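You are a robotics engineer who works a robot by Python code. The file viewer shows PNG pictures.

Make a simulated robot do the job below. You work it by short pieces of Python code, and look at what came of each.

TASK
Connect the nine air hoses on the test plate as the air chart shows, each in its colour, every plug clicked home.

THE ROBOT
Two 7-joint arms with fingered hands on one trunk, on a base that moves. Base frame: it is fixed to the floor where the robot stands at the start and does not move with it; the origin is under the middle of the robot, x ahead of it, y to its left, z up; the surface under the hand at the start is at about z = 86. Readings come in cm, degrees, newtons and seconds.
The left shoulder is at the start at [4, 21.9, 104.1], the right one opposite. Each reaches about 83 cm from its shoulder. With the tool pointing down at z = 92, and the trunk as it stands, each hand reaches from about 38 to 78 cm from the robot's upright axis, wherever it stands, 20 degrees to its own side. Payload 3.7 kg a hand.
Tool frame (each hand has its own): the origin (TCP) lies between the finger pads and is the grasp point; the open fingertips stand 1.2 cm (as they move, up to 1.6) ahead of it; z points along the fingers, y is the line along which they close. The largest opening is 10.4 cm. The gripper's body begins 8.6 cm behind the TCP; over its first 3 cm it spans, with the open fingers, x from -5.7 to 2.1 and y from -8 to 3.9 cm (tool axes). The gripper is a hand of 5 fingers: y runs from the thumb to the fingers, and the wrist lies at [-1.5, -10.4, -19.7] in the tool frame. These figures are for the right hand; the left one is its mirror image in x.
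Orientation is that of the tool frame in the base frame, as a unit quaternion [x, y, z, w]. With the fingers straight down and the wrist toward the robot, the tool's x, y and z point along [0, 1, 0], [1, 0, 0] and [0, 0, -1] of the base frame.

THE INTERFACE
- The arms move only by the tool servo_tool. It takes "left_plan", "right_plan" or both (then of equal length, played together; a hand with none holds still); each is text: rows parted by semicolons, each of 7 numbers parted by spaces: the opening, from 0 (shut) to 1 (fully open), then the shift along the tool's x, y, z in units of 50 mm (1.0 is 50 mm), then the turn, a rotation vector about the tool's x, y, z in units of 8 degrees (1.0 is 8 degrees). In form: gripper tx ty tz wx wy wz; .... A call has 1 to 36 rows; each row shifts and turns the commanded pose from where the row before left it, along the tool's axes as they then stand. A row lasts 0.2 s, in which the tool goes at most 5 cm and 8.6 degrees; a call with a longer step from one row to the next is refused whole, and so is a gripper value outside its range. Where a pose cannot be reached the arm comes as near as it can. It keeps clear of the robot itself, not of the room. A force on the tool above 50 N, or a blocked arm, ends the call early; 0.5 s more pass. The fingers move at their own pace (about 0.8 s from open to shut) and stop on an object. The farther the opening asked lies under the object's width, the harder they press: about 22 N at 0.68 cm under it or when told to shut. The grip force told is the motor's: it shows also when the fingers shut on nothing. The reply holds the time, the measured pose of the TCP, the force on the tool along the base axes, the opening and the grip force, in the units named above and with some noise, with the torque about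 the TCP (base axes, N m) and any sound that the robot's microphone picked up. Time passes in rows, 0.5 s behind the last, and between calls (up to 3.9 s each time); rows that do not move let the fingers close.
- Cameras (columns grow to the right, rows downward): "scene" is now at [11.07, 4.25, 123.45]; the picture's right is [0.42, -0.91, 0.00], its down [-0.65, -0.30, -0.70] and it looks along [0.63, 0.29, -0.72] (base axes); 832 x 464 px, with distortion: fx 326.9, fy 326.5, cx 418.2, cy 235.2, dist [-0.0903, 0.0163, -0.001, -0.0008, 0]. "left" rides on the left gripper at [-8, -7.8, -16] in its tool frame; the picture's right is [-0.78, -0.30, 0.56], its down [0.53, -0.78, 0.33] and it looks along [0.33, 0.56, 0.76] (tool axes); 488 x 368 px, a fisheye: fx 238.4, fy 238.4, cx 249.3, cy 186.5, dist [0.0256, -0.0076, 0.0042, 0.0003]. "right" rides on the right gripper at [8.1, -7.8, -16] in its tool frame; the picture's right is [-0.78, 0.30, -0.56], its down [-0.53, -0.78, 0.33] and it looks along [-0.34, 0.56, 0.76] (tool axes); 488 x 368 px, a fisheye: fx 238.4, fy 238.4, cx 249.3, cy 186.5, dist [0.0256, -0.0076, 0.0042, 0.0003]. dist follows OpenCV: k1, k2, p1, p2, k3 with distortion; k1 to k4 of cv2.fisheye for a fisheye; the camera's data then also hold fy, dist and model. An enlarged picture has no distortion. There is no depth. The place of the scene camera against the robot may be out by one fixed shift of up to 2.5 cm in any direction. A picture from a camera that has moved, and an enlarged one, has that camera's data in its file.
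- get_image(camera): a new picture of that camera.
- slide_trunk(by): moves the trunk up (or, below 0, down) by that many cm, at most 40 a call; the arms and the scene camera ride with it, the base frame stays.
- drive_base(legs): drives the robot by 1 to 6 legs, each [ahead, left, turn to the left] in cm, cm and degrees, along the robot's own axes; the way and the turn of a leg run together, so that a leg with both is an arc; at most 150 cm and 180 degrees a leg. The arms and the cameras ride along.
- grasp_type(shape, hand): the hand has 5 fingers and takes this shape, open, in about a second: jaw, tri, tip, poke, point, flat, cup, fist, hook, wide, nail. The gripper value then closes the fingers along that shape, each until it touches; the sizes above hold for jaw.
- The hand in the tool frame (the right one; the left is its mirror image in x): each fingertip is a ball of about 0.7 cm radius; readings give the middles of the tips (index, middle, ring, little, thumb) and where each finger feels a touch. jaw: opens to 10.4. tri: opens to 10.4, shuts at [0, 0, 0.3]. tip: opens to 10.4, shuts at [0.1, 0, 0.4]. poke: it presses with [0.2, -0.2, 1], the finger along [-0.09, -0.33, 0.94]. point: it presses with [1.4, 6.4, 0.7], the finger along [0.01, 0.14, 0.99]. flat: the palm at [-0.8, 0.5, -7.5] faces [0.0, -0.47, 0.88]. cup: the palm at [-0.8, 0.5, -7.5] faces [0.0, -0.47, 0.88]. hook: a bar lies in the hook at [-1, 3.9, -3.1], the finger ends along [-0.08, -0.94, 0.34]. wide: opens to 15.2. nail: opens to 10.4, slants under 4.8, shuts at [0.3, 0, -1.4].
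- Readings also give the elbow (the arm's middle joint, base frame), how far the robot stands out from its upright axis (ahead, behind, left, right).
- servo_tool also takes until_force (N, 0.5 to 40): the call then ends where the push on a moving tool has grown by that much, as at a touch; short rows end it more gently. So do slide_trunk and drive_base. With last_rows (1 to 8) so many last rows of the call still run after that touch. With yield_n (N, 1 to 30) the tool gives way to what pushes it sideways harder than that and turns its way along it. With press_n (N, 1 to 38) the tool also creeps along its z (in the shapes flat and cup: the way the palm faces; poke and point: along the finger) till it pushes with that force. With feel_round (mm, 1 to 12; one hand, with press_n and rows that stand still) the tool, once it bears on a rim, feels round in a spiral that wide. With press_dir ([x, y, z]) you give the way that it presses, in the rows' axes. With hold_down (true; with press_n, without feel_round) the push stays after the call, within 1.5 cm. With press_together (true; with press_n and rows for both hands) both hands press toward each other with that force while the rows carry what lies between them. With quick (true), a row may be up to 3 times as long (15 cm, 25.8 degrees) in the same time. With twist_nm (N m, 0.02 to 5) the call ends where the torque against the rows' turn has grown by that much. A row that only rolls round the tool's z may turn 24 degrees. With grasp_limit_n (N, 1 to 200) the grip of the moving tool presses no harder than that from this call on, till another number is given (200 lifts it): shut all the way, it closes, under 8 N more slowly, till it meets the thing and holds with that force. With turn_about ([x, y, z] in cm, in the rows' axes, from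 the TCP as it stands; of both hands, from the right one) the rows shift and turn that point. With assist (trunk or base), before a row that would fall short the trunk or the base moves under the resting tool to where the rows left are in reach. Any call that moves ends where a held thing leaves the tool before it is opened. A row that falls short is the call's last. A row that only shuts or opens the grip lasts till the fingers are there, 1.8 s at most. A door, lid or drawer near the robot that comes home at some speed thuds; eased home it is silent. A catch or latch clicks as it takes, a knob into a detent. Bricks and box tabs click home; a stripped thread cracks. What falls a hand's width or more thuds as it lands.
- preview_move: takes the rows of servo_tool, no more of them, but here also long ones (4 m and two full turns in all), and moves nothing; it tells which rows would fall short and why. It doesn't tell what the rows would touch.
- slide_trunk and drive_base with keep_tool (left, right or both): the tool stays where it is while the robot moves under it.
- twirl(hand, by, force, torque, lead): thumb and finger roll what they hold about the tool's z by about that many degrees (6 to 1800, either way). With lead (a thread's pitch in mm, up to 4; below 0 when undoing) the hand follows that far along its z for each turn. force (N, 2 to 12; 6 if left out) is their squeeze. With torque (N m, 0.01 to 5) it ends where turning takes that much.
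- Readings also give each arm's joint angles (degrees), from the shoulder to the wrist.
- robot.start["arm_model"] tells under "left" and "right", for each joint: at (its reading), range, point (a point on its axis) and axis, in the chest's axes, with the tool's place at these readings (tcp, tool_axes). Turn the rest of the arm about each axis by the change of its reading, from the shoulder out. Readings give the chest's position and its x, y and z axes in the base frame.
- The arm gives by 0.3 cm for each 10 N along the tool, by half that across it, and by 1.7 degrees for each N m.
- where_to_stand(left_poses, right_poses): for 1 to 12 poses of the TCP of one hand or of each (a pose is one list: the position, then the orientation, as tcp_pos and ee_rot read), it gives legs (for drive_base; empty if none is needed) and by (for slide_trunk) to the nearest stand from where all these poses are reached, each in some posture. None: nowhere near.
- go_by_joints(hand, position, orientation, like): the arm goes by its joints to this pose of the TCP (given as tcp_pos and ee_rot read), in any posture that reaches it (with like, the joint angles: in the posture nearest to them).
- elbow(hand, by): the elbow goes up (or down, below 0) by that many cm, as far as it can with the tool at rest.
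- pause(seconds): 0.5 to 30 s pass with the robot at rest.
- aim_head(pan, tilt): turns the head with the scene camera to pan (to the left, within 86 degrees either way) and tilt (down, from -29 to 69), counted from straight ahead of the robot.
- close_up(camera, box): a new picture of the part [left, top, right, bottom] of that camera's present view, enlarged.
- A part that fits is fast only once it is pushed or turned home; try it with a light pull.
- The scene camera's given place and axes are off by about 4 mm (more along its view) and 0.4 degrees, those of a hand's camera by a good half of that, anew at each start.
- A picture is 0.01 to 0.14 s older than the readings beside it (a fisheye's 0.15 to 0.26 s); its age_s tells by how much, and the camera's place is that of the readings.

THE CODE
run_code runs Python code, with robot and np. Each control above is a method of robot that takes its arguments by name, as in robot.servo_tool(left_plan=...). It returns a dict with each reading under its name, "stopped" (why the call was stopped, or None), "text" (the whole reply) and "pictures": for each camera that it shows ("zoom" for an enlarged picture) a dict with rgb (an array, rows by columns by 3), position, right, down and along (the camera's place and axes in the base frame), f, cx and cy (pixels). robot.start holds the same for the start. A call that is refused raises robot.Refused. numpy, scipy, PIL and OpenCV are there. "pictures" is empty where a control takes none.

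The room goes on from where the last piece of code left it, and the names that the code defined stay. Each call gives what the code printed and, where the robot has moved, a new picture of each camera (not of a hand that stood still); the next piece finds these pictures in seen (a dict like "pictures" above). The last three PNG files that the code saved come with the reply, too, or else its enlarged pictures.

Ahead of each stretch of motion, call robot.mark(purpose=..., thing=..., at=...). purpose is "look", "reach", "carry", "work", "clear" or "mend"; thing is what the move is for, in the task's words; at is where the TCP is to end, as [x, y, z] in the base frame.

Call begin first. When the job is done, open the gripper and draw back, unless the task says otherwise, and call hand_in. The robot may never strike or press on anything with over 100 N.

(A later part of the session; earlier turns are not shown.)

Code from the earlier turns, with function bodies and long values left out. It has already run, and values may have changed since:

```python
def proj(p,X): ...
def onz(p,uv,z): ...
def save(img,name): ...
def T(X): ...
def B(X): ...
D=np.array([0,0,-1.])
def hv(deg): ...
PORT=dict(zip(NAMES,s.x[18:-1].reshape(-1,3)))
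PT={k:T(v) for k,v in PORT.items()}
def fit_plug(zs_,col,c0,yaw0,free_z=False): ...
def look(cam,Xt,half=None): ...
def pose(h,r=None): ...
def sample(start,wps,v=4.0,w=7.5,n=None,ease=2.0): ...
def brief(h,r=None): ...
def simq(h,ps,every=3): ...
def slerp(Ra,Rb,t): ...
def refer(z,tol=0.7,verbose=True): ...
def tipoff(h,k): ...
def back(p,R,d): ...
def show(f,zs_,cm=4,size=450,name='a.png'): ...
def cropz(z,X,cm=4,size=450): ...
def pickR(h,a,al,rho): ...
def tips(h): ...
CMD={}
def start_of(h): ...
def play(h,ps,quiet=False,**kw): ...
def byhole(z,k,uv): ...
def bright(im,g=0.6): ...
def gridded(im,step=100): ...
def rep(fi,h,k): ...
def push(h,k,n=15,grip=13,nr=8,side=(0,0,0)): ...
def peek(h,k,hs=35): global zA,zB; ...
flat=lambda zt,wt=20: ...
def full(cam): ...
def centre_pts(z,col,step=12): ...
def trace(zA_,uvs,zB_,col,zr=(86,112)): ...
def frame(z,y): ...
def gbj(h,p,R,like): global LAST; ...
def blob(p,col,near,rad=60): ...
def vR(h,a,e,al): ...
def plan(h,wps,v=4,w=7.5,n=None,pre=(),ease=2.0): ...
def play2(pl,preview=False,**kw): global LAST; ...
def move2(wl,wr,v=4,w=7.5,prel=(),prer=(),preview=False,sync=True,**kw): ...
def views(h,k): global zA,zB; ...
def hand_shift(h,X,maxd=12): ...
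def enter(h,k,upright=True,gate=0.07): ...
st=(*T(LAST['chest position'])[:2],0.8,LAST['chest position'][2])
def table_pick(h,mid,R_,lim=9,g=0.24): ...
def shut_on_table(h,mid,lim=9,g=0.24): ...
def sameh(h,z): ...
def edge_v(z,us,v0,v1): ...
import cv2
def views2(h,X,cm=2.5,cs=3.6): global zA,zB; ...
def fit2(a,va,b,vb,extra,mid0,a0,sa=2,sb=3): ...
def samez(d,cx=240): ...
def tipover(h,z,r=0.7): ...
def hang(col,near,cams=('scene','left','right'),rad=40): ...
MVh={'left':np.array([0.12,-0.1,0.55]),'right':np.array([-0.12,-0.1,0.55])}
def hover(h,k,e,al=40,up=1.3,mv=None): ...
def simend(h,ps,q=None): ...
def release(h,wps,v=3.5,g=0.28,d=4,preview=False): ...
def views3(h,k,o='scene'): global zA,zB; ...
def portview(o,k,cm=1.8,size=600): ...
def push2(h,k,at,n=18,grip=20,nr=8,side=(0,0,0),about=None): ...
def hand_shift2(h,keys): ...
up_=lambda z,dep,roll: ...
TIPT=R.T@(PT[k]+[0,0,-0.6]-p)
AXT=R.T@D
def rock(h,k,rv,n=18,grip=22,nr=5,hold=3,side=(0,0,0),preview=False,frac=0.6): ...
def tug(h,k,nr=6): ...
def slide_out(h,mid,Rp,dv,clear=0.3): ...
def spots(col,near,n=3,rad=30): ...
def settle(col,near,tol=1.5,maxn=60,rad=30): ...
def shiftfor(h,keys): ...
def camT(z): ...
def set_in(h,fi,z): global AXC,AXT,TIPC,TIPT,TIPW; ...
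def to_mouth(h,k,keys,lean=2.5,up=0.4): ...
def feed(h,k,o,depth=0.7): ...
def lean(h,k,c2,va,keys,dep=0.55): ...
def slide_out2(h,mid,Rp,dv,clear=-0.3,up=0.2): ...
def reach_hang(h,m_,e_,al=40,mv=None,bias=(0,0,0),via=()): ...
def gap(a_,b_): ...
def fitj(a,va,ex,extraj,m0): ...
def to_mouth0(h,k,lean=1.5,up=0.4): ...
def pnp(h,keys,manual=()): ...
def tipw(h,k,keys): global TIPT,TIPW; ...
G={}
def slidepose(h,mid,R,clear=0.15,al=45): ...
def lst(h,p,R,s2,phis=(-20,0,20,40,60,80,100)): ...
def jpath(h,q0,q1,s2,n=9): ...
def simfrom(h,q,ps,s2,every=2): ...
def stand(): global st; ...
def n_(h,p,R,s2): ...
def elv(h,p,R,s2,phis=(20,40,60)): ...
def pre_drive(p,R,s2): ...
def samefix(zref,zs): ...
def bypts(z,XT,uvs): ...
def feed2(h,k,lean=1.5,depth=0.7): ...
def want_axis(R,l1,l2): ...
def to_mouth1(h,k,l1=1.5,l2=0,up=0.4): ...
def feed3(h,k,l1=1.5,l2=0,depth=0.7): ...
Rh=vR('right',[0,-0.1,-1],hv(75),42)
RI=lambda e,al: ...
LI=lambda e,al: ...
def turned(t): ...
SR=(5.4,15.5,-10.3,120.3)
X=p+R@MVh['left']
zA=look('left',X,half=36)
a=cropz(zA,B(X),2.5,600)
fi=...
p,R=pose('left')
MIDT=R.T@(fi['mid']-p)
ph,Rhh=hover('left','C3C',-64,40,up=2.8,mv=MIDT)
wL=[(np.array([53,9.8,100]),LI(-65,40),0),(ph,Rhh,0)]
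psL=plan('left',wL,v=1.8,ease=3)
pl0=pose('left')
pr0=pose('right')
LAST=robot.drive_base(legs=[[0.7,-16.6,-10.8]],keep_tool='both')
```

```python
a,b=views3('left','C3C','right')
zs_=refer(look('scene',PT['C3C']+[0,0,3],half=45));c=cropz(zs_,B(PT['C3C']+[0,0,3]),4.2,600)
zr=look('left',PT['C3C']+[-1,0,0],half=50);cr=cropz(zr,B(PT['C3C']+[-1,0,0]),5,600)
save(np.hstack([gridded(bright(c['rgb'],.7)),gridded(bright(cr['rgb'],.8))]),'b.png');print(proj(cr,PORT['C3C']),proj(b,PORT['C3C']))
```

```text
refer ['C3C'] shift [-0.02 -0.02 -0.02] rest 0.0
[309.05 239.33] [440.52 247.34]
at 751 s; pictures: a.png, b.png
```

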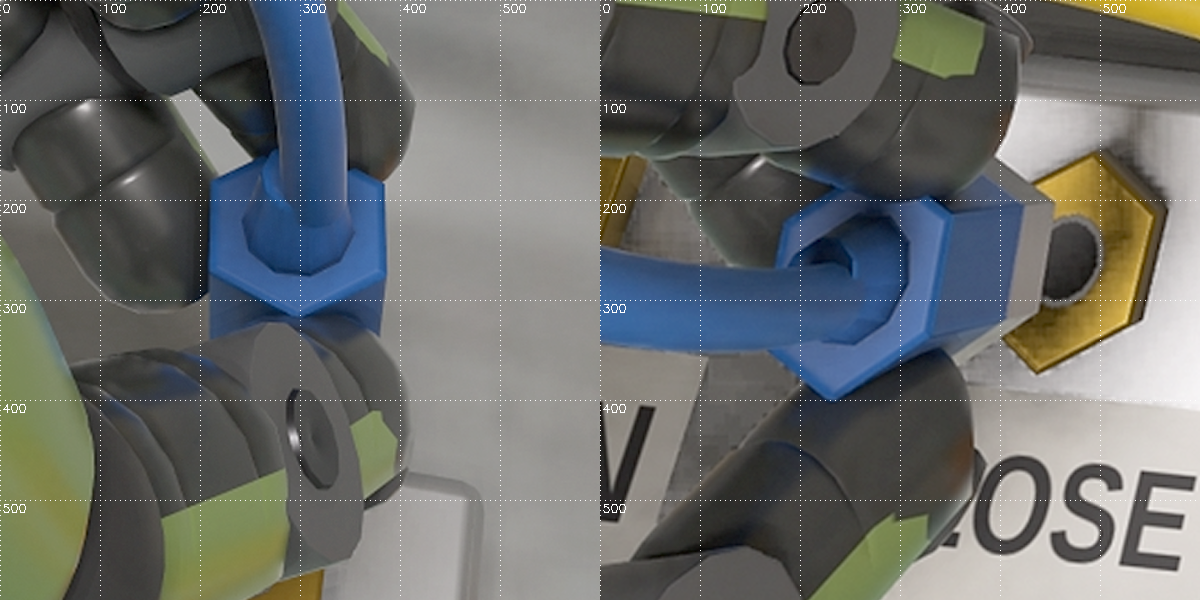

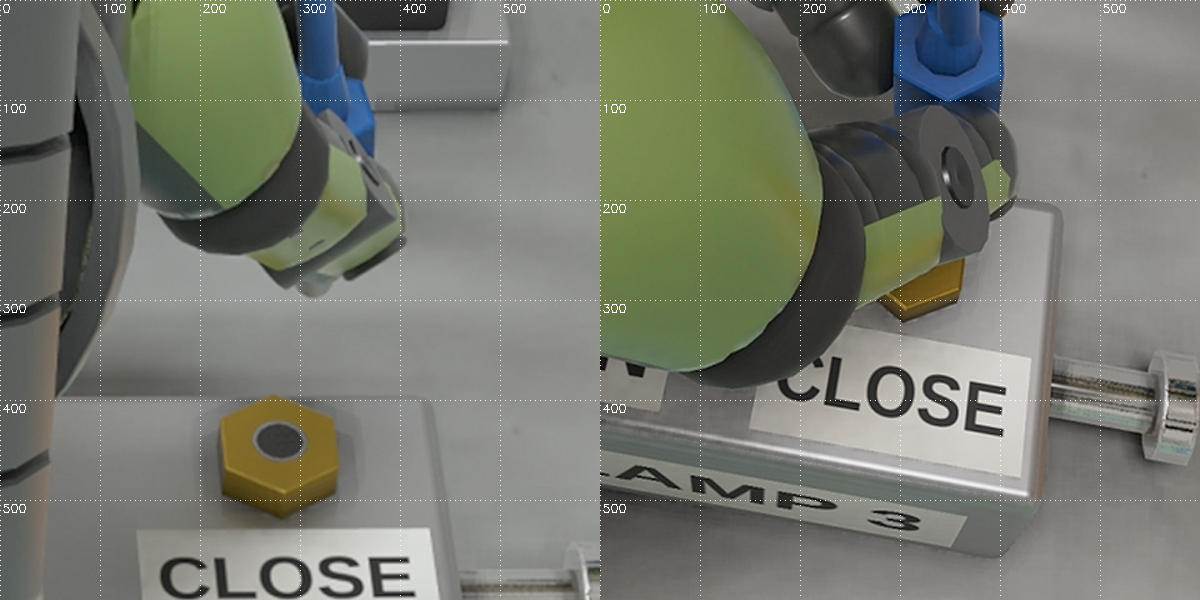

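```python
HX=T(onz(c,np.array([(281,487),(340,465)],float),91.68));LBc=T(onz(c,np.array([(430,529)],float),91.09));print(HX,LBc)
REF3=np.r_[HX,np.atleast_2d(LBc)]
cr2=bypts(cr,REF3,np.array([(303,308),(362,289),(430,357)],float));a2=samefix(cr,cr2)(a)
b2=byhole(b,'C3C',(459,260))
p,R=pose('left');X=p+R@MIDT
va=[(211,182),(208,274),(298,317),(386,277),(385,182),None]
vb=[(183,216),(168,342),(233,401),(333,331),(352,210),None]
ex=[(a2,None,-1,(210,335),2),(a2,None,-3,(381,335),2),(c,0.8,None,(313,282),3)]
exj=[(b2,-2.6,i,uv,3) for i,uv in enumerate(vb) if uv]+[(b2,-0.78,3,(404,313),3),(b2,-0.78,4,(423,202),3),(b2,0,3,(436,308),3),(b2,0,4,(452,200),3)]
fi=fitj(a2,va,ex,exj,X);rep(fi,'left','C3C');show(fi,[a2,b2,c],cm=2.6,size=500)
```

```text
[[55.44  6.72 91.68]
 [55.84  5.84 91.68]] [55.13  4.55 91.09]
ref shift [[0.22, 0.12, 0.07], [0.17, 0.13, 0.05], [0.14, 0.09, 0.03]]
hole shift [0.09 0.22 0.04]
cost 19.4 axis [-0.   -0.08 -1.  ] | tool mid [ 0.19 -0.01  1.07] axis [ 0.58 -0.04  0.81] | tip-port [ 0.27 -0.16  2.8 ]
at 751 s; pictures: a.png
```

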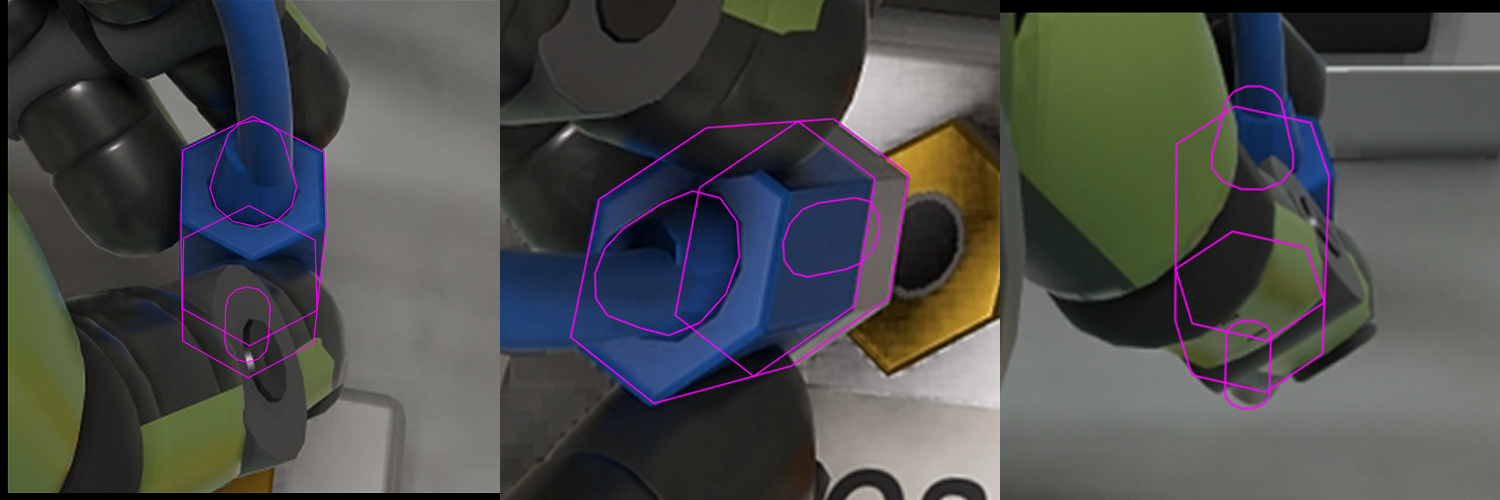

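```python
set_in('left',fi,a2);to_mouth1('left','C3C',1.5,1,up=0.45)
MIDT=TIPT-2.3*AXT
a,b=views3('left','C3C','right')
zs_=refer(look('scene',PT['C3C']+[0,0,1.5],half=45));c=cropz(zs_,B(PT['C3C']+[0,0,1]),3.6,600)
zr=look('left',PT['C3C']+[-1,0,0],half=50);cr=cropz(zr,B(PT['C3C']+[-1,0,0]),5,600)
save(np.hstack([gridded(bright(c['rgb'],.7)),gridded(bright(cr['rgb'],.8))]),'b.png');print(proj(cr,B(REF3)),proj(b,PORT['C3C']),proj(b,B(REF3)))
b2_old=b2
```

```text
t=752.5 left p=[55.94  7.24 95.35] F=[ 0.27  0.76 -0.8 ] tq=[-0.   -0.01  0.01] w=0.41 gf=12.9 q=[ 70.  27. -90. 116.  17. -89. 138.] el=[ 43.  43. 110.] stop=None
    ['left_touch: [[-0.78, 0.57, 0.38], [0.48, 0.65, 1.07], -, -, [-0.07, -0.69, 0.33]]', "left joints allow a turn about the tool's z of: [360.0, -70.0]"]
    err [ 0.03 -0.15  0.06] 0.19
[-0.03  0.14  0.39]
[[297.73 291.73]
 [355.15 275.88]
 [428.1  344.38]] [382.22 269.04] [[347.56 381.68]
 [453.09 338.06]
 [577.29 439.59]]
at 753 s; pictures: scene, left, a.png, b.png
```

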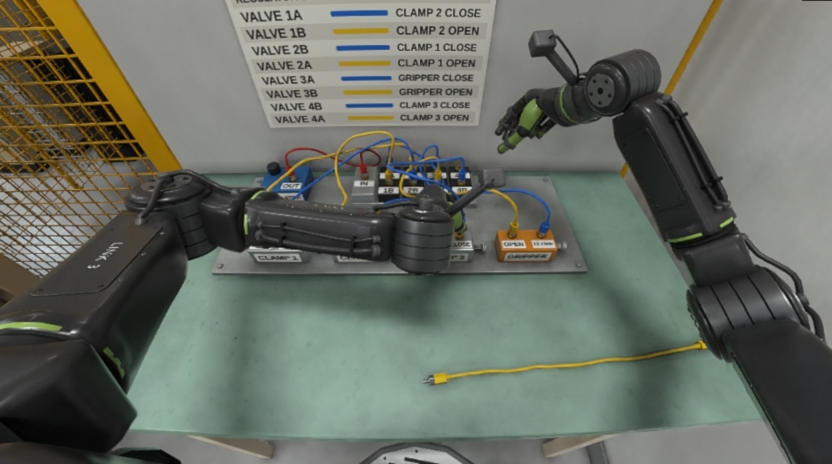

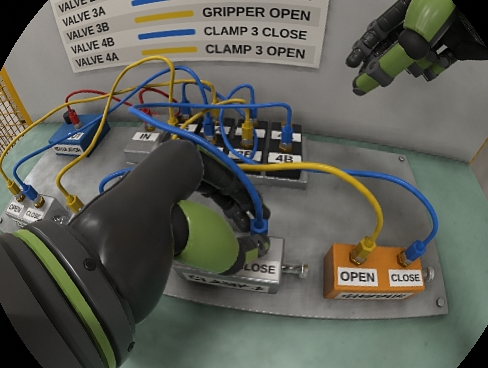

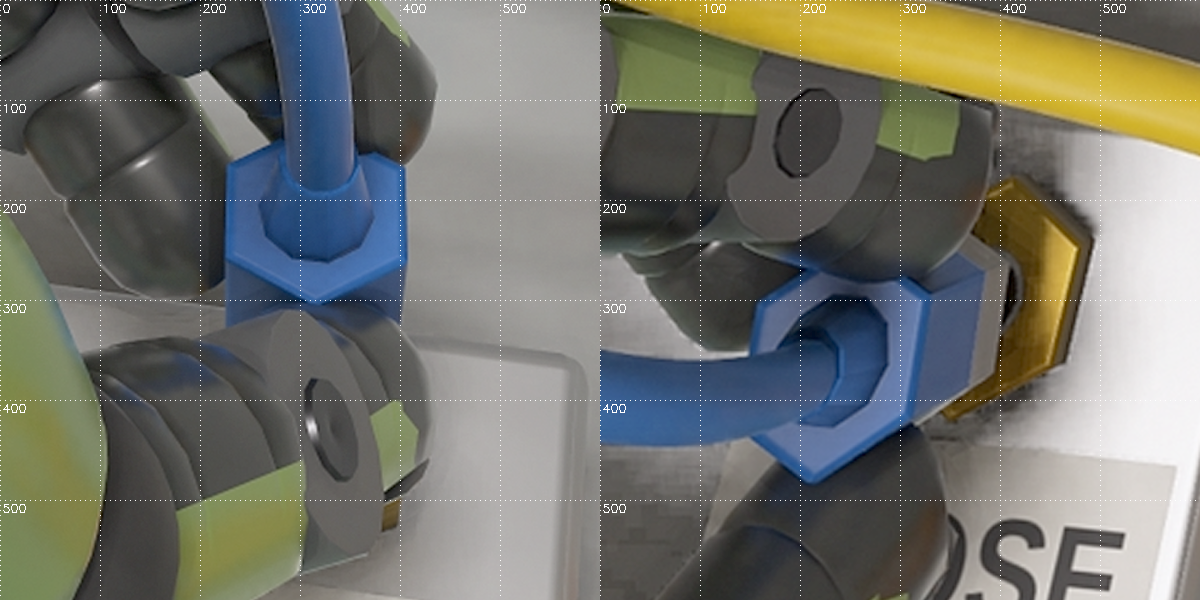

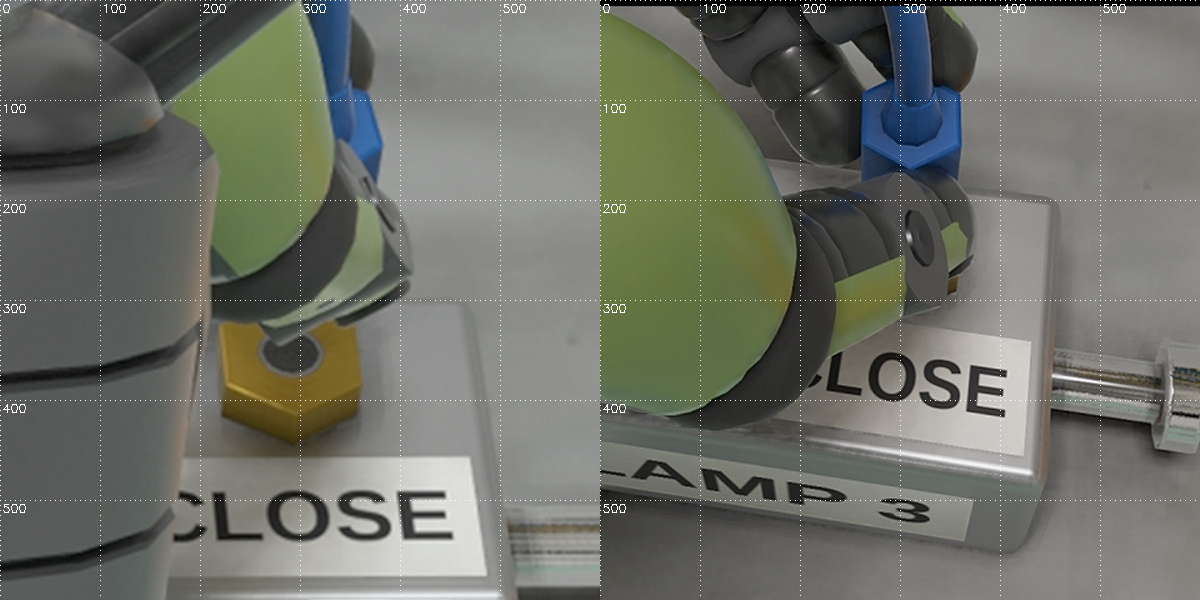

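```python
b2=bypts(b,REF3[1:],np.array([(452,366),(577,465)],float))
cr2=bypts(cr,REF3[1:],np.array([(358,278),(431,341)],float));a2=samefix(cr,cr2)(a)
p,R=pose('left');X=p+R@MIDT
va=[(228,166),(225,261),(316,304),(407,261),(404,165),None]
vb=[(155,303),(148,425),(213,484),(314,416),(329,293),None]
ex=[(a2,None,-1,(226,322),2),(a2,None,-3,(403,322),2)]
exj=[(b2,-2.6,i,uv,3) for i,uv in enumerate(vb) if uv]+[(b2,-0.78,3,(370,385),3),(b2,-0.78,4,(384,272),3),(b2,0,3,(394,372),3),(b2,0,4,(408,263),3)]
fi=fitj(a2,va,ex,exj,X);rep(fi,'left','C3C');show(fi,[a2,b2,c],cm=2.6,size=500)
```

```text
ref shift [[0.21, 0.05, -0.01], [0.18, 0.05, -0.01]]
ref shift [[0.02, 0.05, 0.01], [-0.05, 0.04, -0.02]]
cost 13.5 axis [ 0.03 -0.01 -1.  ] | tool mid [ 0.04 -0.06  0.93] axis [ 0.59 -0.05  0.81] | tip-port [-0.08  0.08  0.6 ]
at 753 s; pictures: a.png
```

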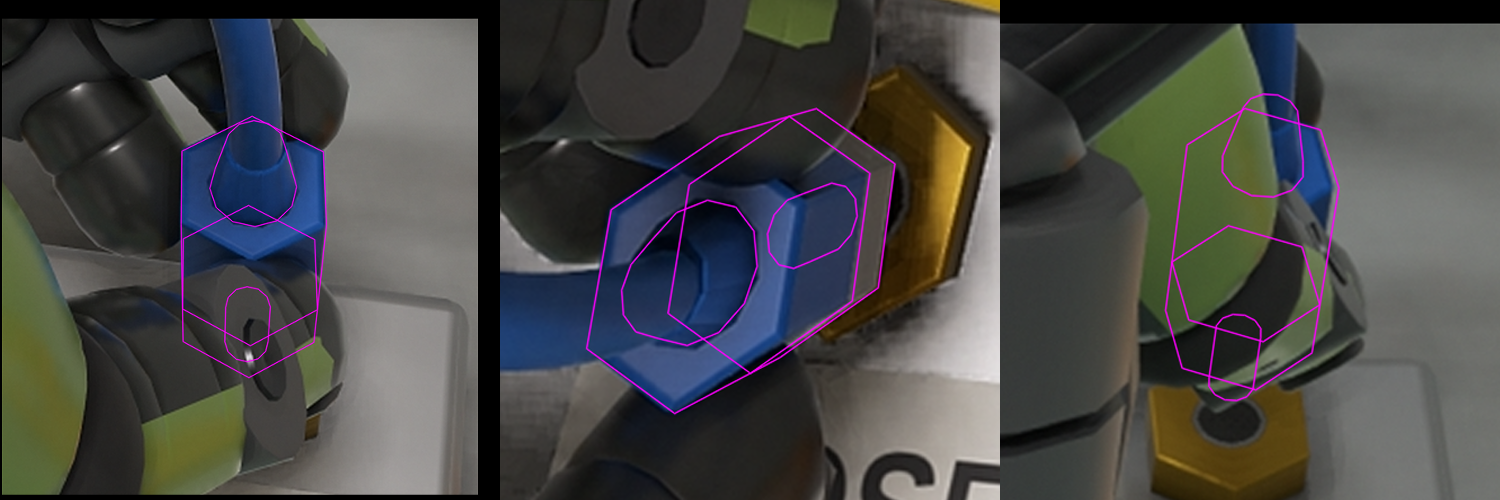

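```python
set_in('left',fi,a2);feed3('left','C3C',1.5,1,depth=0.7)
if tipoff('left','C3C')[2]<-0.25:
    print(push('left','C3C',n=15,grip=15))
```

```text
t=754.4 left p=[55.91  7.16 94.48] F=[ 0.46 -0.72  0.2 ] tq=[ 0.01 -0.    0.01] w=0.42 gf=13.3 q=[ 69.  26. -90. 115.  15. -88. 138.] el=[ 43.  43. 109.] stop=stopped in row 5 (left hand): the force on the tool changed by as much as was asked; the commanded pose now lies on the row's line, as far along as the tool got
    ['left_touch: [[-0.79, 0.5, 0.39], [0.53, 0.76, 1.06], -, -, [-0.04, -0.73, 0.41]]', "left joints allow a turn about the tool's z of: [360.0, -70.0]", "stopped in row 5 (left hand): the force on the tool changed by as much as was asked; the commanded pose now lies on the row's line, as far along as the tool got"]
    err [ 0.13 -0.15 -0.37] 0.25
tip-port [-0.09  0.01 -0.27]
t=756.3 left p=[55.93  7.09 93.62] F=[-1.16  1.69 11.9 ] tq=[0.01 0.01 0.  ] w=0.42 gf=15.3 q=[ 68.  26. -91. 114.  13. -87. 138.] el=[ 42.  43. 109.] stop=None
    ['left_mean force: [-0.51, 0.86, 9.24]', 'left_touch: [[-0.86, 0.66, 0.41], [0.62, 0.7, 1.14], -, -, [-0.18, -0.72, 0.41]]', 'right_mean force: [-0.01, 0.0, 0.24]', "left joints allow a turn about the tool's z of: [360.0, -70.0]", 'heard: snap']
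    err [-0.01  0.07  0.86] 0.77
tip-port [-0.05 -0.1  -1.12] [[-0.94, 1.04, 0.43], [0.98, 0.89, 0.36], [2.51, -0.39, -6.6], [3.73, -0.52, -7.13], [-0.02, -1.12, 0.25]]
True
at 756 s; pictures: scene, left
```

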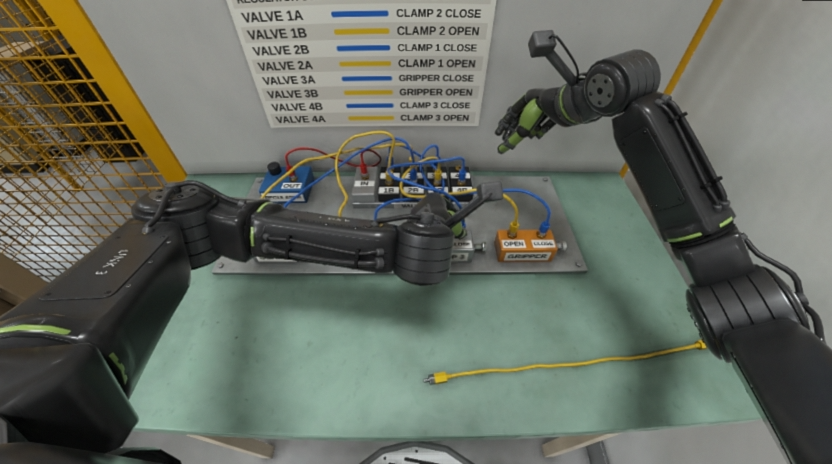

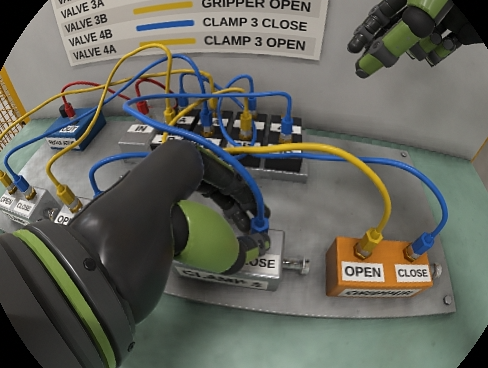

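```python
print(tug('left','C3C',5))
import linecache
ks=sorted([k for k in linecache.cache if k.startswith('code')],key=lambda k:int(k[4:]));print(len(ks),ks[-3:])
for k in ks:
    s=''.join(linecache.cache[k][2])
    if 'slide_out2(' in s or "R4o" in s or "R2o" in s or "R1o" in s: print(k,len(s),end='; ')
```

```text
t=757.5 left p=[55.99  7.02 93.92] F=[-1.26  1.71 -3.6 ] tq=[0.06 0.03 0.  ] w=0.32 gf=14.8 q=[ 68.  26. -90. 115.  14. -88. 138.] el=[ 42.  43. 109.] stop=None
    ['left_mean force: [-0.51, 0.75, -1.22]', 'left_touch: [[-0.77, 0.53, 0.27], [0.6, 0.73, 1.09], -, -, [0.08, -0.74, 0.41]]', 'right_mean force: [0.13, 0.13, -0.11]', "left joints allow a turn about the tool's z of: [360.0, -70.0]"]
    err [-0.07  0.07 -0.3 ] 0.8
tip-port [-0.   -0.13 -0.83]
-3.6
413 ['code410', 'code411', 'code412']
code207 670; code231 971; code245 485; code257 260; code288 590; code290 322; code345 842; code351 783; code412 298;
at 758 s; pictures: scene, left
```

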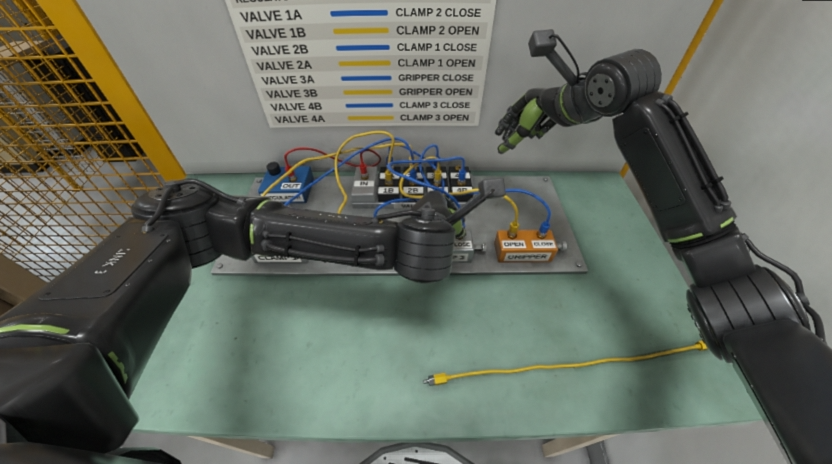

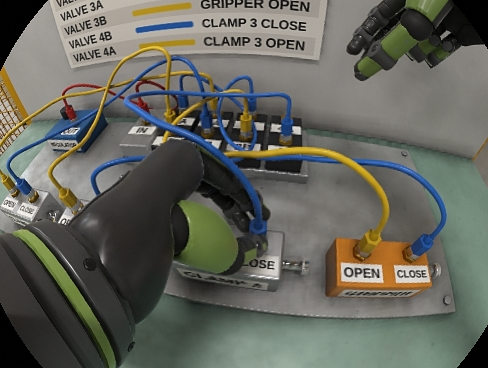

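```python
r_=full('right');save(cv2.resize(r_['rgb'],None,fx=2,fy=2,interpolation=cv2.INTER_CUBIC),'a.png')
mid=G['R3o']['mid'];print(mid,G['R3o']['yaw']);zs=look('scene',mid,half=45);f2=fit_plug([zs],'y',mid,-85);print(f2['mid'],f2['yaw']);show(f2,[zs],name='b.png')
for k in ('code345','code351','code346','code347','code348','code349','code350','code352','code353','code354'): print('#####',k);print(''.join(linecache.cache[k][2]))
```

```text
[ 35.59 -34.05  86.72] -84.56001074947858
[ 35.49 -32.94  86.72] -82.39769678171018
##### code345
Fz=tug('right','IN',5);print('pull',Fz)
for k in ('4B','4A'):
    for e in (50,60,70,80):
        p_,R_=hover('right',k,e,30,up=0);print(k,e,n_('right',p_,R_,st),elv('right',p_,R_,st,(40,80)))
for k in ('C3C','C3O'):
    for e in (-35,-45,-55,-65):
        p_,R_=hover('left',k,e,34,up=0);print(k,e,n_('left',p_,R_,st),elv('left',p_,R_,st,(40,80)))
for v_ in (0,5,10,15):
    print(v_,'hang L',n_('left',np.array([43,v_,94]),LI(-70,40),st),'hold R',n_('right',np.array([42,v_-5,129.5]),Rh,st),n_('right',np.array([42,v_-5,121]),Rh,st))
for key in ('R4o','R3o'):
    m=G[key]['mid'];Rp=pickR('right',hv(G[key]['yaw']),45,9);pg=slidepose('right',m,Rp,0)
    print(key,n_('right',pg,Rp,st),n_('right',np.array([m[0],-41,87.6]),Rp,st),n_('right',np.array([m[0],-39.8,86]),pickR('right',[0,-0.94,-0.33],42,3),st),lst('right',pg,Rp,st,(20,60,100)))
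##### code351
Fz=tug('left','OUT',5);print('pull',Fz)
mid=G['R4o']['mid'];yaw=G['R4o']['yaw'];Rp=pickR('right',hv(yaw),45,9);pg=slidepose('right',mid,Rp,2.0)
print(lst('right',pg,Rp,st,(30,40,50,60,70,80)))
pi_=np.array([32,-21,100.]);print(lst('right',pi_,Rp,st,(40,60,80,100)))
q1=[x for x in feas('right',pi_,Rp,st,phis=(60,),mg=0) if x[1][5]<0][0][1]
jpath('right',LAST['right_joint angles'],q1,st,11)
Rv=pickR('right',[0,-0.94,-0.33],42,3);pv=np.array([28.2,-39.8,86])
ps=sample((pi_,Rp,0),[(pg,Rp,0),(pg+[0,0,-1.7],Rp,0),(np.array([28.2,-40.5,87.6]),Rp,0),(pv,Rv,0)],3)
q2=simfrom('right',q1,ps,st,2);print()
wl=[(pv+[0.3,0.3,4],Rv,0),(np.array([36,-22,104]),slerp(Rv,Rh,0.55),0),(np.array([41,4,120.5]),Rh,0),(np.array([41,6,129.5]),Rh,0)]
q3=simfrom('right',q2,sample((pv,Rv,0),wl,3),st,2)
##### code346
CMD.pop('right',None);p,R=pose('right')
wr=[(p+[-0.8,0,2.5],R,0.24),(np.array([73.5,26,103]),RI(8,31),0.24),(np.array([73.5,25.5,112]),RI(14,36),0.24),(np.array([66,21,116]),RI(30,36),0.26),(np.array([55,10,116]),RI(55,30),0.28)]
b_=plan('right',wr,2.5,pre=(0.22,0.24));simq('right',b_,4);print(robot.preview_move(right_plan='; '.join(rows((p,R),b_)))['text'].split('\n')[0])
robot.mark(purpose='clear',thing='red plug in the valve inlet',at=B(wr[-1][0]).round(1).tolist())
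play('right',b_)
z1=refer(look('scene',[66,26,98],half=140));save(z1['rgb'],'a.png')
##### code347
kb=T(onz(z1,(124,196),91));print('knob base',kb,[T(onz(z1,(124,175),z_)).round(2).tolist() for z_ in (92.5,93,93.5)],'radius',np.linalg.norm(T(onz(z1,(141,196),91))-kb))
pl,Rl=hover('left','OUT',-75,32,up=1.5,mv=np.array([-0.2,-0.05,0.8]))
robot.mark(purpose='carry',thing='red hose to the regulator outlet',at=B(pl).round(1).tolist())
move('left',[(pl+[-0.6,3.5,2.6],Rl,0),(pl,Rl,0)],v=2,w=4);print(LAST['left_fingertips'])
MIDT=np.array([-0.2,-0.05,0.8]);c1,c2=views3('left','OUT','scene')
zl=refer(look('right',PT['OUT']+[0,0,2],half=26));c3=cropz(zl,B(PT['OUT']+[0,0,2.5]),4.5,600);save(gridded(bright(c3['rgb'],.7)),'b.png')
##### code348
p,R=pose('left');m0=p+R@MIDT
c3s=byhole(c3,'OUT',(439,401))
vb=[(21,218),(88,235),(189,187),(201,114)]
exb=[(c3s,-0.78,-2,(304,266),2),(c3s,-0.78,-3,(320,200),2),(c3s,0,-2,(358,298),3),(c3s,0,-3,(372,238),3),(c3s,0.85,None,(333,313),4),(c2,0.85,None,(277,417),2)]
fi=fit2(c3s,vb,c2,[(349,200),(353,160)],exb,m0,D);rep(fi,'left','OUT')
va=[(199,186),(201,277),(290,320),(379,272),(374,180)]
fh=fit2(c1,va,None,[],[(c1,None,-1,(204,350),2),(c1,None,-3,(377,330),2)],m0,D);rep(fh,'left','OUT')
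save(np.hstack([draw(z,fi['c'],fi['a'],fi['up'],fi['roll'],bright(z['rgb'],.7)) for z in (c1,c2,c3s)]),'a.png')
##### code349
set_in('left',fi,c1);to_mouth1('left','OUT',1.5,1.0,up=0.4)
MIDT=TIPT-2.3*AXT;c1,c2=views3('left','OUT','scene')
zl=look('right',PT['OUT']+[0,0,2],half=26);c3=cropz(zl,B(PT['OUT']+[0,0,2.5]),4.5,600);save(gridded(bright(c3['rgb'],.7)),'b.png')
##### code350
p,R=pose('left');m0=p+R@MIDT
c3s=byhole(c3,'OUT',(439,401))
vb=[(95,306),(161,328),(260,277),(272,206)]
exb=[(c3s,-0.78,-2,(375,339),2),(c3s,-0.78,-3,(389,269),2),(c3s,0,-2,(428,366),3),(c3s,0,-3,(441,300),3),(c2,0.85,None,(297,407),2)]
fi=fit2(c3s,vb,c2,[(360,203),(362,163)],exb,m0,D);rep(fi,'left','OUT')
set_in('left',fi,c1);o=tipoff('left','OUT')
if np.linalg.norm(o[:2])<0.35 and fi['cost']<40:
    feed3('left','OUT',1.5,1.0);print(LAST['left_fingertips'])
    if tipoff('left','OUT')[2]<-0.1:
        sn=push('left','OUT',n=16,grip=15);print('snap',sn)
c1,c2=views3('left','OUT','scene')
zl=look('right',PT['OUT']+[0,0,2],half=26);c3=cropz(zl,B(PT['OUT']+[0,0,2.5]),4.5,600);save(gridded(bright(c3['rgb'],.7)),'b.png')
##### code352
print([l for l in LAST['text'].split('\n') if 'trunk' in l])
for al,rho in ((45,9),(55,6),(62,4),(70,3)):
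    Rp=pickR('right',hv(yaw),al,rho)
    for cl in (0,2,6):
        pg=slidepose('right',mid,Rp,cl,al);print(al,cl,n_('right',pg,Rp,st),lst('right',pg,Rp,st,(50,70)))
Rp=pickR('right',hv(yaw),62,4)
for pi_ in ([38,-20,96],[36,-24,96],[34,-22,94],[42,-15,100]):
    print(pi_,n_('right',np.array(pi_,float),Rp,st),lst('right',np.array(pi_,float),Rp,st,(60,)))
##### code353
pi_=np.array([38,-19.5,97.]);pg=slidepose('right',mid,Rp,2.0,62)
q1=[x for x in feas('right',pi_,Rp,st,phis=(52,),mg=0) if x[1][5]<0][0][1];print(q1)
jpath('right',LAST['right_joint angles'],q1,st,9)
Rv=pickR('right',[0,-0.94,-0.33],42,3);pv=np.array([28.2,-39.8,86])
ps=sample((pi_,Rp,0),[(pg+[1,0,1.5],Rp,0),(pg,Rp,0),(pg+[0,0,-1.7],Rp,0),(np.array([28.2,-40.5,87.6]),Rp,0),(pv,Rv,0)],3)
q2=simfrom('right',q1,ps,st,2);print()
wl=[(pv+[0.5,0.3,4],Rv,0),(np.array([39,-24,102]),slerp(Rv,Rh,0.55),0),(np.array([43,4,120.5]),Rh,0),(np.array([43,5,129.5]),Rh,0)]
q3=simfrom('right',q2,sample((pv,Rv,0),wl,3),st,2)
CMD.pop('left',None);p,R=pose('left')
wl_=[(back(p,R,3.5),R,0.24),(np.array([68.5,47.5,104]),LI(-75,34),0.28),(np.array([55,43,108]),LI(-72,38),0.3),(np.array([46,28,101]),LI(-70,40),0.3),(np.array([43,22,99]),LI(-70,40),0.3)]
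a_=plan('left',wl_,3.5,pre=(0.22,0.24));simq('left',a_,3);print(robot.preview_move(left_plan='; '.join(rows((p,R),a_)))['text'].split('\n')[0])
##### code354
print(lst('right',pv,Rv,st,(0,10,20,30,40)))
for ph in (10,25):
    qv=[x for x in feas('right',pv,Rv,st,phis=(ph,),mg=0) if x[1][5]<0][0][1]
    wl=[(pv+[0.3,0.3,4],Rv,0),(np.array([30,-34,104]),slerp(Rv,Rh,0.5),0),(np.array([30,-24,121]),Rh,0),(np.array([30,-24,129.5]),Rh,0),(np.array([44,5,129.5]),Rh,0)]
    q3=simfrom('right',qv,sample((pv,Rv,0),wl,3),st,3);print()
at 758 s; pictures: a.png, b.png
```

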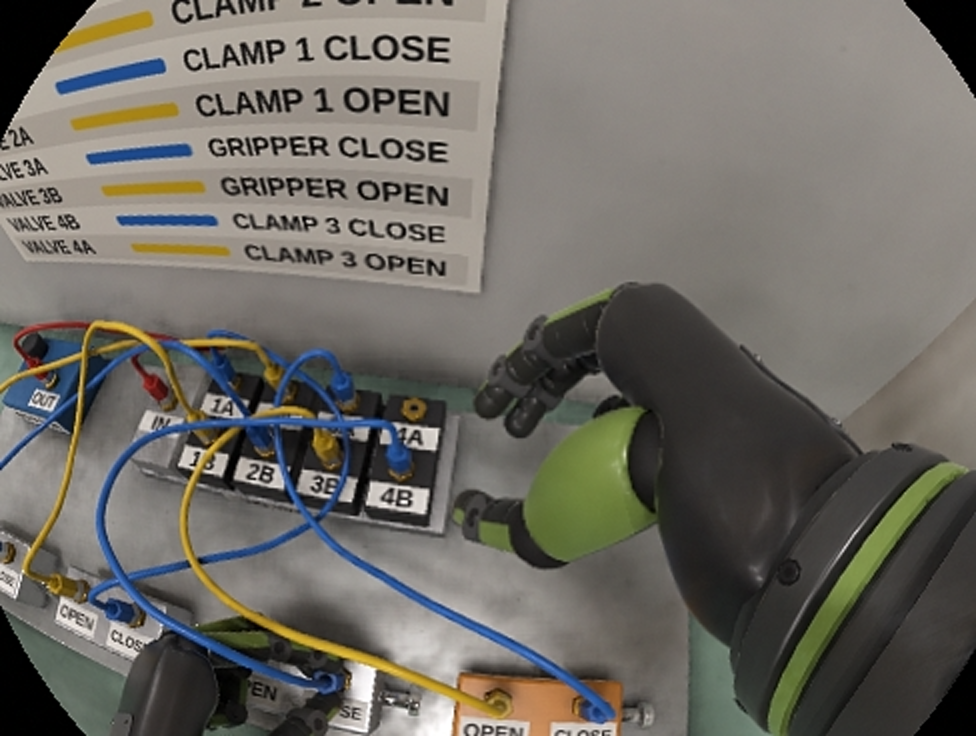

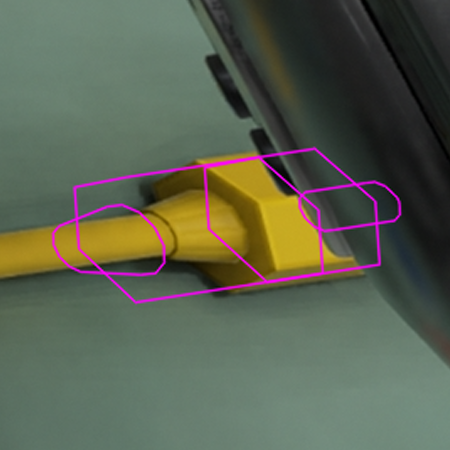

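```python
mid=G['R3o']['mid'].copy();yaw=G['R3o']['yaw']
Rp=pickR('right',hv(yaw),45,9);pg=slidepose('right',mid,Rp,2.0);print(pg,lst('right',pg,Rp,st))
Rv=pickR('right',hv(yaw)*np.cos(.33)+D*np.sin(.33),42,3);print(lst('right',np.array([mid[0],-39.8,86]),Rv,st))
CMD.pop('left',None);p,R=pose('left');Rl=LI(-70,40);pr0,Rr0=start_of('right')
a_=plan('left',[(back(p,R,3.5),R,0.26),(np.array([50.5,9,99]),slerp(R,Rl,0.5),0.3),(np.array([43,7,99]),Rl,0.3)],2.5,pre=(0.26,0.26))
wr=[(np.array([60,-15,104]),slerp(Rr0,Rp,0.25),0.3),(np.array([47,-28,98]),slerp(Rr0,Rp,0.7),0.3),(pg+[0.3,0,2.5],Rp,0.3),(pg,Rp,0.3)]
b_=plan('right',wr,3.2,ease=3);print(len(a_),len(b_));a_+=[a_[-1]]*(len(b_)-len(a_));print(gap(a_,b_));simq('right',b_,2);simq('left',a_,4);play2({'left':a_,'right':b_},True)
```

```text
[ 35.54 -33.61  89.3 ] -20 [1, -20, 44, 133, 13, -63, -82] el[10, 2, 90] | 0 [-10, -6, 32, 133, 9, -59, -61] el[3, -4, 89] | 20 [-18, 9, 23, 133, 4, -57, -39] el[-3, -12, 90] | 40 [-24, 26, 15, 133, -2, -57, -16] el[-6, -20, 94] | 60 [-29, 43, 8, 133, -8, -58, 6] el[-7, -27, 100] | 80 [-31, 61, 0, 133, -12, -62, 28] el[-5, -33, 106] | 100 [-24, 78, -16, 133, -15, -66, 48] el[-1, -38, 113]
-20 [16, -7, 56, 117, 14, -84, -81] el[16, -7, 91] | 0 [4, 4, 44, 117, 21, -79, -64] el[9, -11, 89] | 20 [-7, 17, 35, 117, 26, -72, -48] el[2, -17, 91] | 40 [-16, 31, 27, 117, 29, -64, -31] el[-3, -23, 94] | 60 [-24, 46, 21, 117, 29, -55, -13] el[-5, -29, 100] | 80 [-33, 61, 17, 117, 26, -47, 8] el[-5, -34, 107] | 100 [-47, 77, 18, 117, 18, -40, 31] el[-3, -37, 115]
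11 20
[17, 17, 18, 18, 19, 20, 21, 22, 22, 22, 22, 23, 24, 24, 25, 27, 29, 30, 30, 30]
0 True [ 61.  19. -39.  83.  46. -76.  51.] [ 31. -21. 107.]
2 True [ 61.  24. -39.  87.  47. -78.  48.] [ 30. -24. 107.]
4 True [ 59.  32. -38.  93.  48. -81.  43.] [ 27. -27. 108.]
6 True [ 57.  40. -38. 100.  48. -82.  39.] [ 24. -30. 108.]
8 True [ 53.  49. -38. 108.  45. -82.  35.] [ 20. -33. 108.]
10 True [ 46.  59. -39. 117.  40. -79.  33.] [ 15. -36. 109.]
12 True [ 37.  69. -40. 125.  31. -74.  35.] [  9. -38. 111.]
14 True [ 27.  82. -42. 132.  20. -67.  43.] [  4. -39. 116.]
16 True [ 16.  91. -49. 137.  -1. -65.  55.] [  2. -39. 120.]
18 True [ 11.  87. -54. 134. -14. -68.  58.] [  2. -39. 117.]
19 True [ 11.  86. -54. 133. -15. -68.  58.] [  2. -39. 117.]
0 True [ 68.  26. -90. 115.  14. -88. 138.] [ 43.  43. 109.]
4 True [ 70.  30. -88. 123.  18. -92. 137.] [ 43.  45. 111.]
8 True [  68.   27.  -88.  137.   17. -103.  143.] [ 43.  43. 109.]
12 True [  67.   23.  -89.  139.   16. -107.  144.] [ 43.  42. 109.]
16 True [  67.   23.  -89.  139.   16. -107.  144.] [ 43.  42. 109.]
19 True [  67.   23.  -89.  139.   16. -107.  144.] [ 43.  42. 109.]
20 rows ['every row is in reach']
at 758 s; pictures: scene
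```

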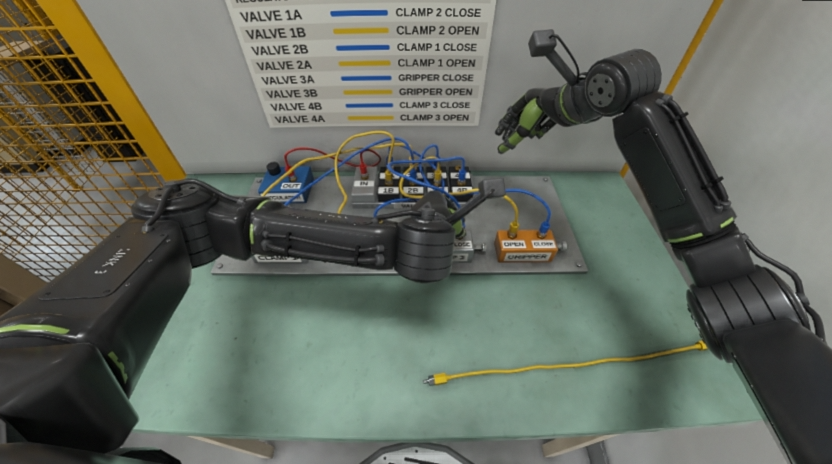

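```python
pv=np.array([mid[0]+0.3,-39.8,86])
p4,R4_=hover('right','4A',85,30,up=1.5,mv=np.array([0.05,0.4,0.9]))
def seq(q):
    ps=sample((pg,Rp,0),[(pg+[0,0,-1.7],Rp,0),(np.array([35.8,-41,87.6]),Rp,0),(pv,Rv,0)],3)
    q=simfrom('right',q,ps,st,50)
    wl=[(pv+[0.3,0.3,4],Rv,0),(np.array([44,-28,104]),slerp(Rv,Rh,0.55),0),(np.array([44,-11,120.5]),Rh,0),(np.array([44,-11,129.5]),Rh,0)]
    q=simfrom('right',q,sample((pv,Rv,0),wl,3),st,5)
    q=simfrom('right',q,sample((np.array([44,-11,129.5]),Rh,0),[(np.array([60,-6,114]),slerp(Rh,R4_,.6),0),(p4+[-1,-2,6],R4_,0),(p4,R4_,0)],3),st,5)
seq([11,86,-54,133,-15,-68,58]);print();seq([-27,35,11,133,-5,-57,-5]);print();seq([-31,55,2,133,-11,-60,20])
```

```text
0 True [ 10.  85. -55. 132. -16. -68.  58.] [  2. -39. 116.]
7 True [ 11.  93. -51. 117.   7. -37.  57.] [  1. -39. 121.]
0 True [ 12.  94. -50. 118.   8. -37.  56.] [  1. -39. 122.]
5 True [ 10. 100. -25. 120.  58. -38.  35.] [  1. -38. 126.]
10 True [ 27.  76. -10. 121.  74. -70.  37.] [  6. -38. 114.]
15 True [ 52.  60. -17. 128.  77. -88.  64.] [ 15. -37. 112.]
20 True [  79.   49.  -21.  116.   85. -102.   73.] [ 23. -34. 119.]
21 True [  81.   49.  -22.  115.   85. -103.   73.] [ 23. -34. 119.]
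0 True [  80.   49.  -22.  115.   84. -102.   73.] [ 23. -34. 119.]
5 True [ 69.  41. -32. 107.  70. -89.  61.] [ 26. -31. 114.]
10 True [ 68.  27. -41.  84.  59. -76.  48.] [ 31. -25. 111.]
15 True [ 72.   7. -47.  48.  57. -59.  32.] [ 36. -15. 112.]
18 True [ 69.   2. -48.  39.  56. -52.  28.] [ 36. -12. 111.]

0 True [-27.  34.  11. 132.  -6. -56.  -4.] [ -7. -23.  96.]
7 True [-27.  53.  18. 117.  28. -51.  -4.] [ -5. -31. 103.]
0 True [-28.  53.  19. 118.  29. -52.  -4.] [ -5. -32. 103.]
5 True [-10.  67.  17. 120.  55. -67.  11.] [  1. -36. 109.]
10 True [ 24.  68.  -3. 121.  71. -78.  35.] [  7. -37. 111.]
15 True [ 50.  56. -13. 128.  75. -92.  62.] [ 16. -36. 111.]
20 True [  78.   47.  -18.  116.   83. -105.   73.] [ 24. -34. 118.]
21 True [  80.   46.  -19.  115.   83. -106.   73.] [ 24. -33. 118.]
0 True [  79.   46.  -19.  115.   82. -105.   72.] [ 24. -33. 118.]
5 True [ 68.  39. -28. 107.  68. -91.  60.] [ 26. -30. 113.]
10 True [ 66.  25. -39.  84.  57. -77.  47.] [ 31. -24. 110.]
15 True [ 71.   6. -44.  48.  55. -60.  31.] [ 36. -15. 112.]
18 True [ 68.   2. -45.  39.  54. -52.  27.] [ 36. -12. 110.]

0 True [-30.  54.   2. 132. -12. -59.  21.] [ -6. -31. 104.]
7 True [-39.  72.  15. 117.  21. -42.  23.] [ -4. -36. 112.]
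0 True [-41.  72.  17. 118.  22. -43.  23.] [ -4. -37. 113.]
5 True [-43.  84.  37. 120.  59. -51.  23.] [ -0. -38. 118.]
10 True [-36.  95.  43. 121.  81. -52.  41.] [  4. -39. 123.]
15 True [-32. 106.  50. 128.  91. -51.  68.] [  7. -38. 129.]
20 True [-24. 114.  60. 116. 112. -59.  67.] [  8. -36. 133.]
21 True [-24. 114.  60. 115. 113. -59.  67.] [  8. -36. 134.]
0 True [-25. 115.  60. 115. 112. -58.  67.] [  8. -36. 134.]
5 True [-43. 128.  55. 107. 105. -39.  64.] [ 16. -34. 135.]
10 True [-65. 146.  61.  84. 104. -31.  56.] [ 28. -28. 131.]
11 False [-65. 146.  58.  86. 101. -25.  60.] [ 28. -28. 131.]
12 False [-65. 146.  56.  87.  96. -21.  65.] [ 28. -28. 131.]
13 False [-65. 146.  54.  88.  89. -17.  71.] [ 28. -28. 131.]
14 False [-65. 146.  53.  90.  82. -16.  78.] [ 28. -28. 131.]
15 False [-65. 146.  60.  87.  87. -16.  68.] [ 28. -28. 131.]
16 False [-65. 146.  63.  87.  84. -17.  68.] [ 28. -28. 131.]
17 False [-65. 146.  53.  98.  55. -25. 104.] [ 28. -28. 131.]
18 False [-65. 146.  52.  99.  53. -25. 107.] [ 28. -28. 131.]
at 758 s; pictures: none, as the robot has not moved
```

```python
robot.mark(purpose='reach',thing='outer plug of the last yellow hose (valve 4A to clamp 3 open)',at=B(slidepose('right',mid,Rp,0)).round(1).tolist())
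play2({'left':a_,'right':b_});print([l for l in LAST['text'].split('\n') if 'stands out' in l])
zr=look('right',mid,half=36);f1=fit_plug([zr],'y',mid,-85);print(f1['mid'],f1['yaw']);show(f1,[zr])
z1=refer(look('scene',[62,12,96],half=90));save(z1['rgb'],'b.png')
```

```text
t=763.2 left p=[42.79  7.01 98.97] F=[-0.46 -0.21 -0.3 ] tq=[0.01 0.02 0.  ] w=3.13 gf=0.0 q=[  68.   23.  -89.  139.   17. -106.  144.] el=[ 43.  41. 109.] stop=None
    ["left joints allow a turn about the tool's z of: [360.0, -30.0]", "right joints allow a turn about the tool's z of: [220.0, -240.0]"]
    err [ 0.21 -0.01  0.03] 0.26
t=763.2 right p=[ 35.43 -33.81  89.16] F=[ 0.92 -0.92  0.3 ] tq=[-0.01  0.   -0.03] w=2.84 gf=0.0 q=[ 11.  86. -54. 133. -14. -68.  58.] el=[  2. -39. 117.] stop=None
    ["left joints allow a turn about the tool's z of: [360.0, -30.0]", "right joints allow a turn about the tool's z of: [220.0, -240.0]"]
    err [0.11 0.21 0.14] 0.15
['stands out: [43.1, 31.6, 38.8, 60.4]']
[ 35.81 -34.4   86.72] -84.74561495181962
at 763 s; pictures: scene, right, left, a.png, b.png
```

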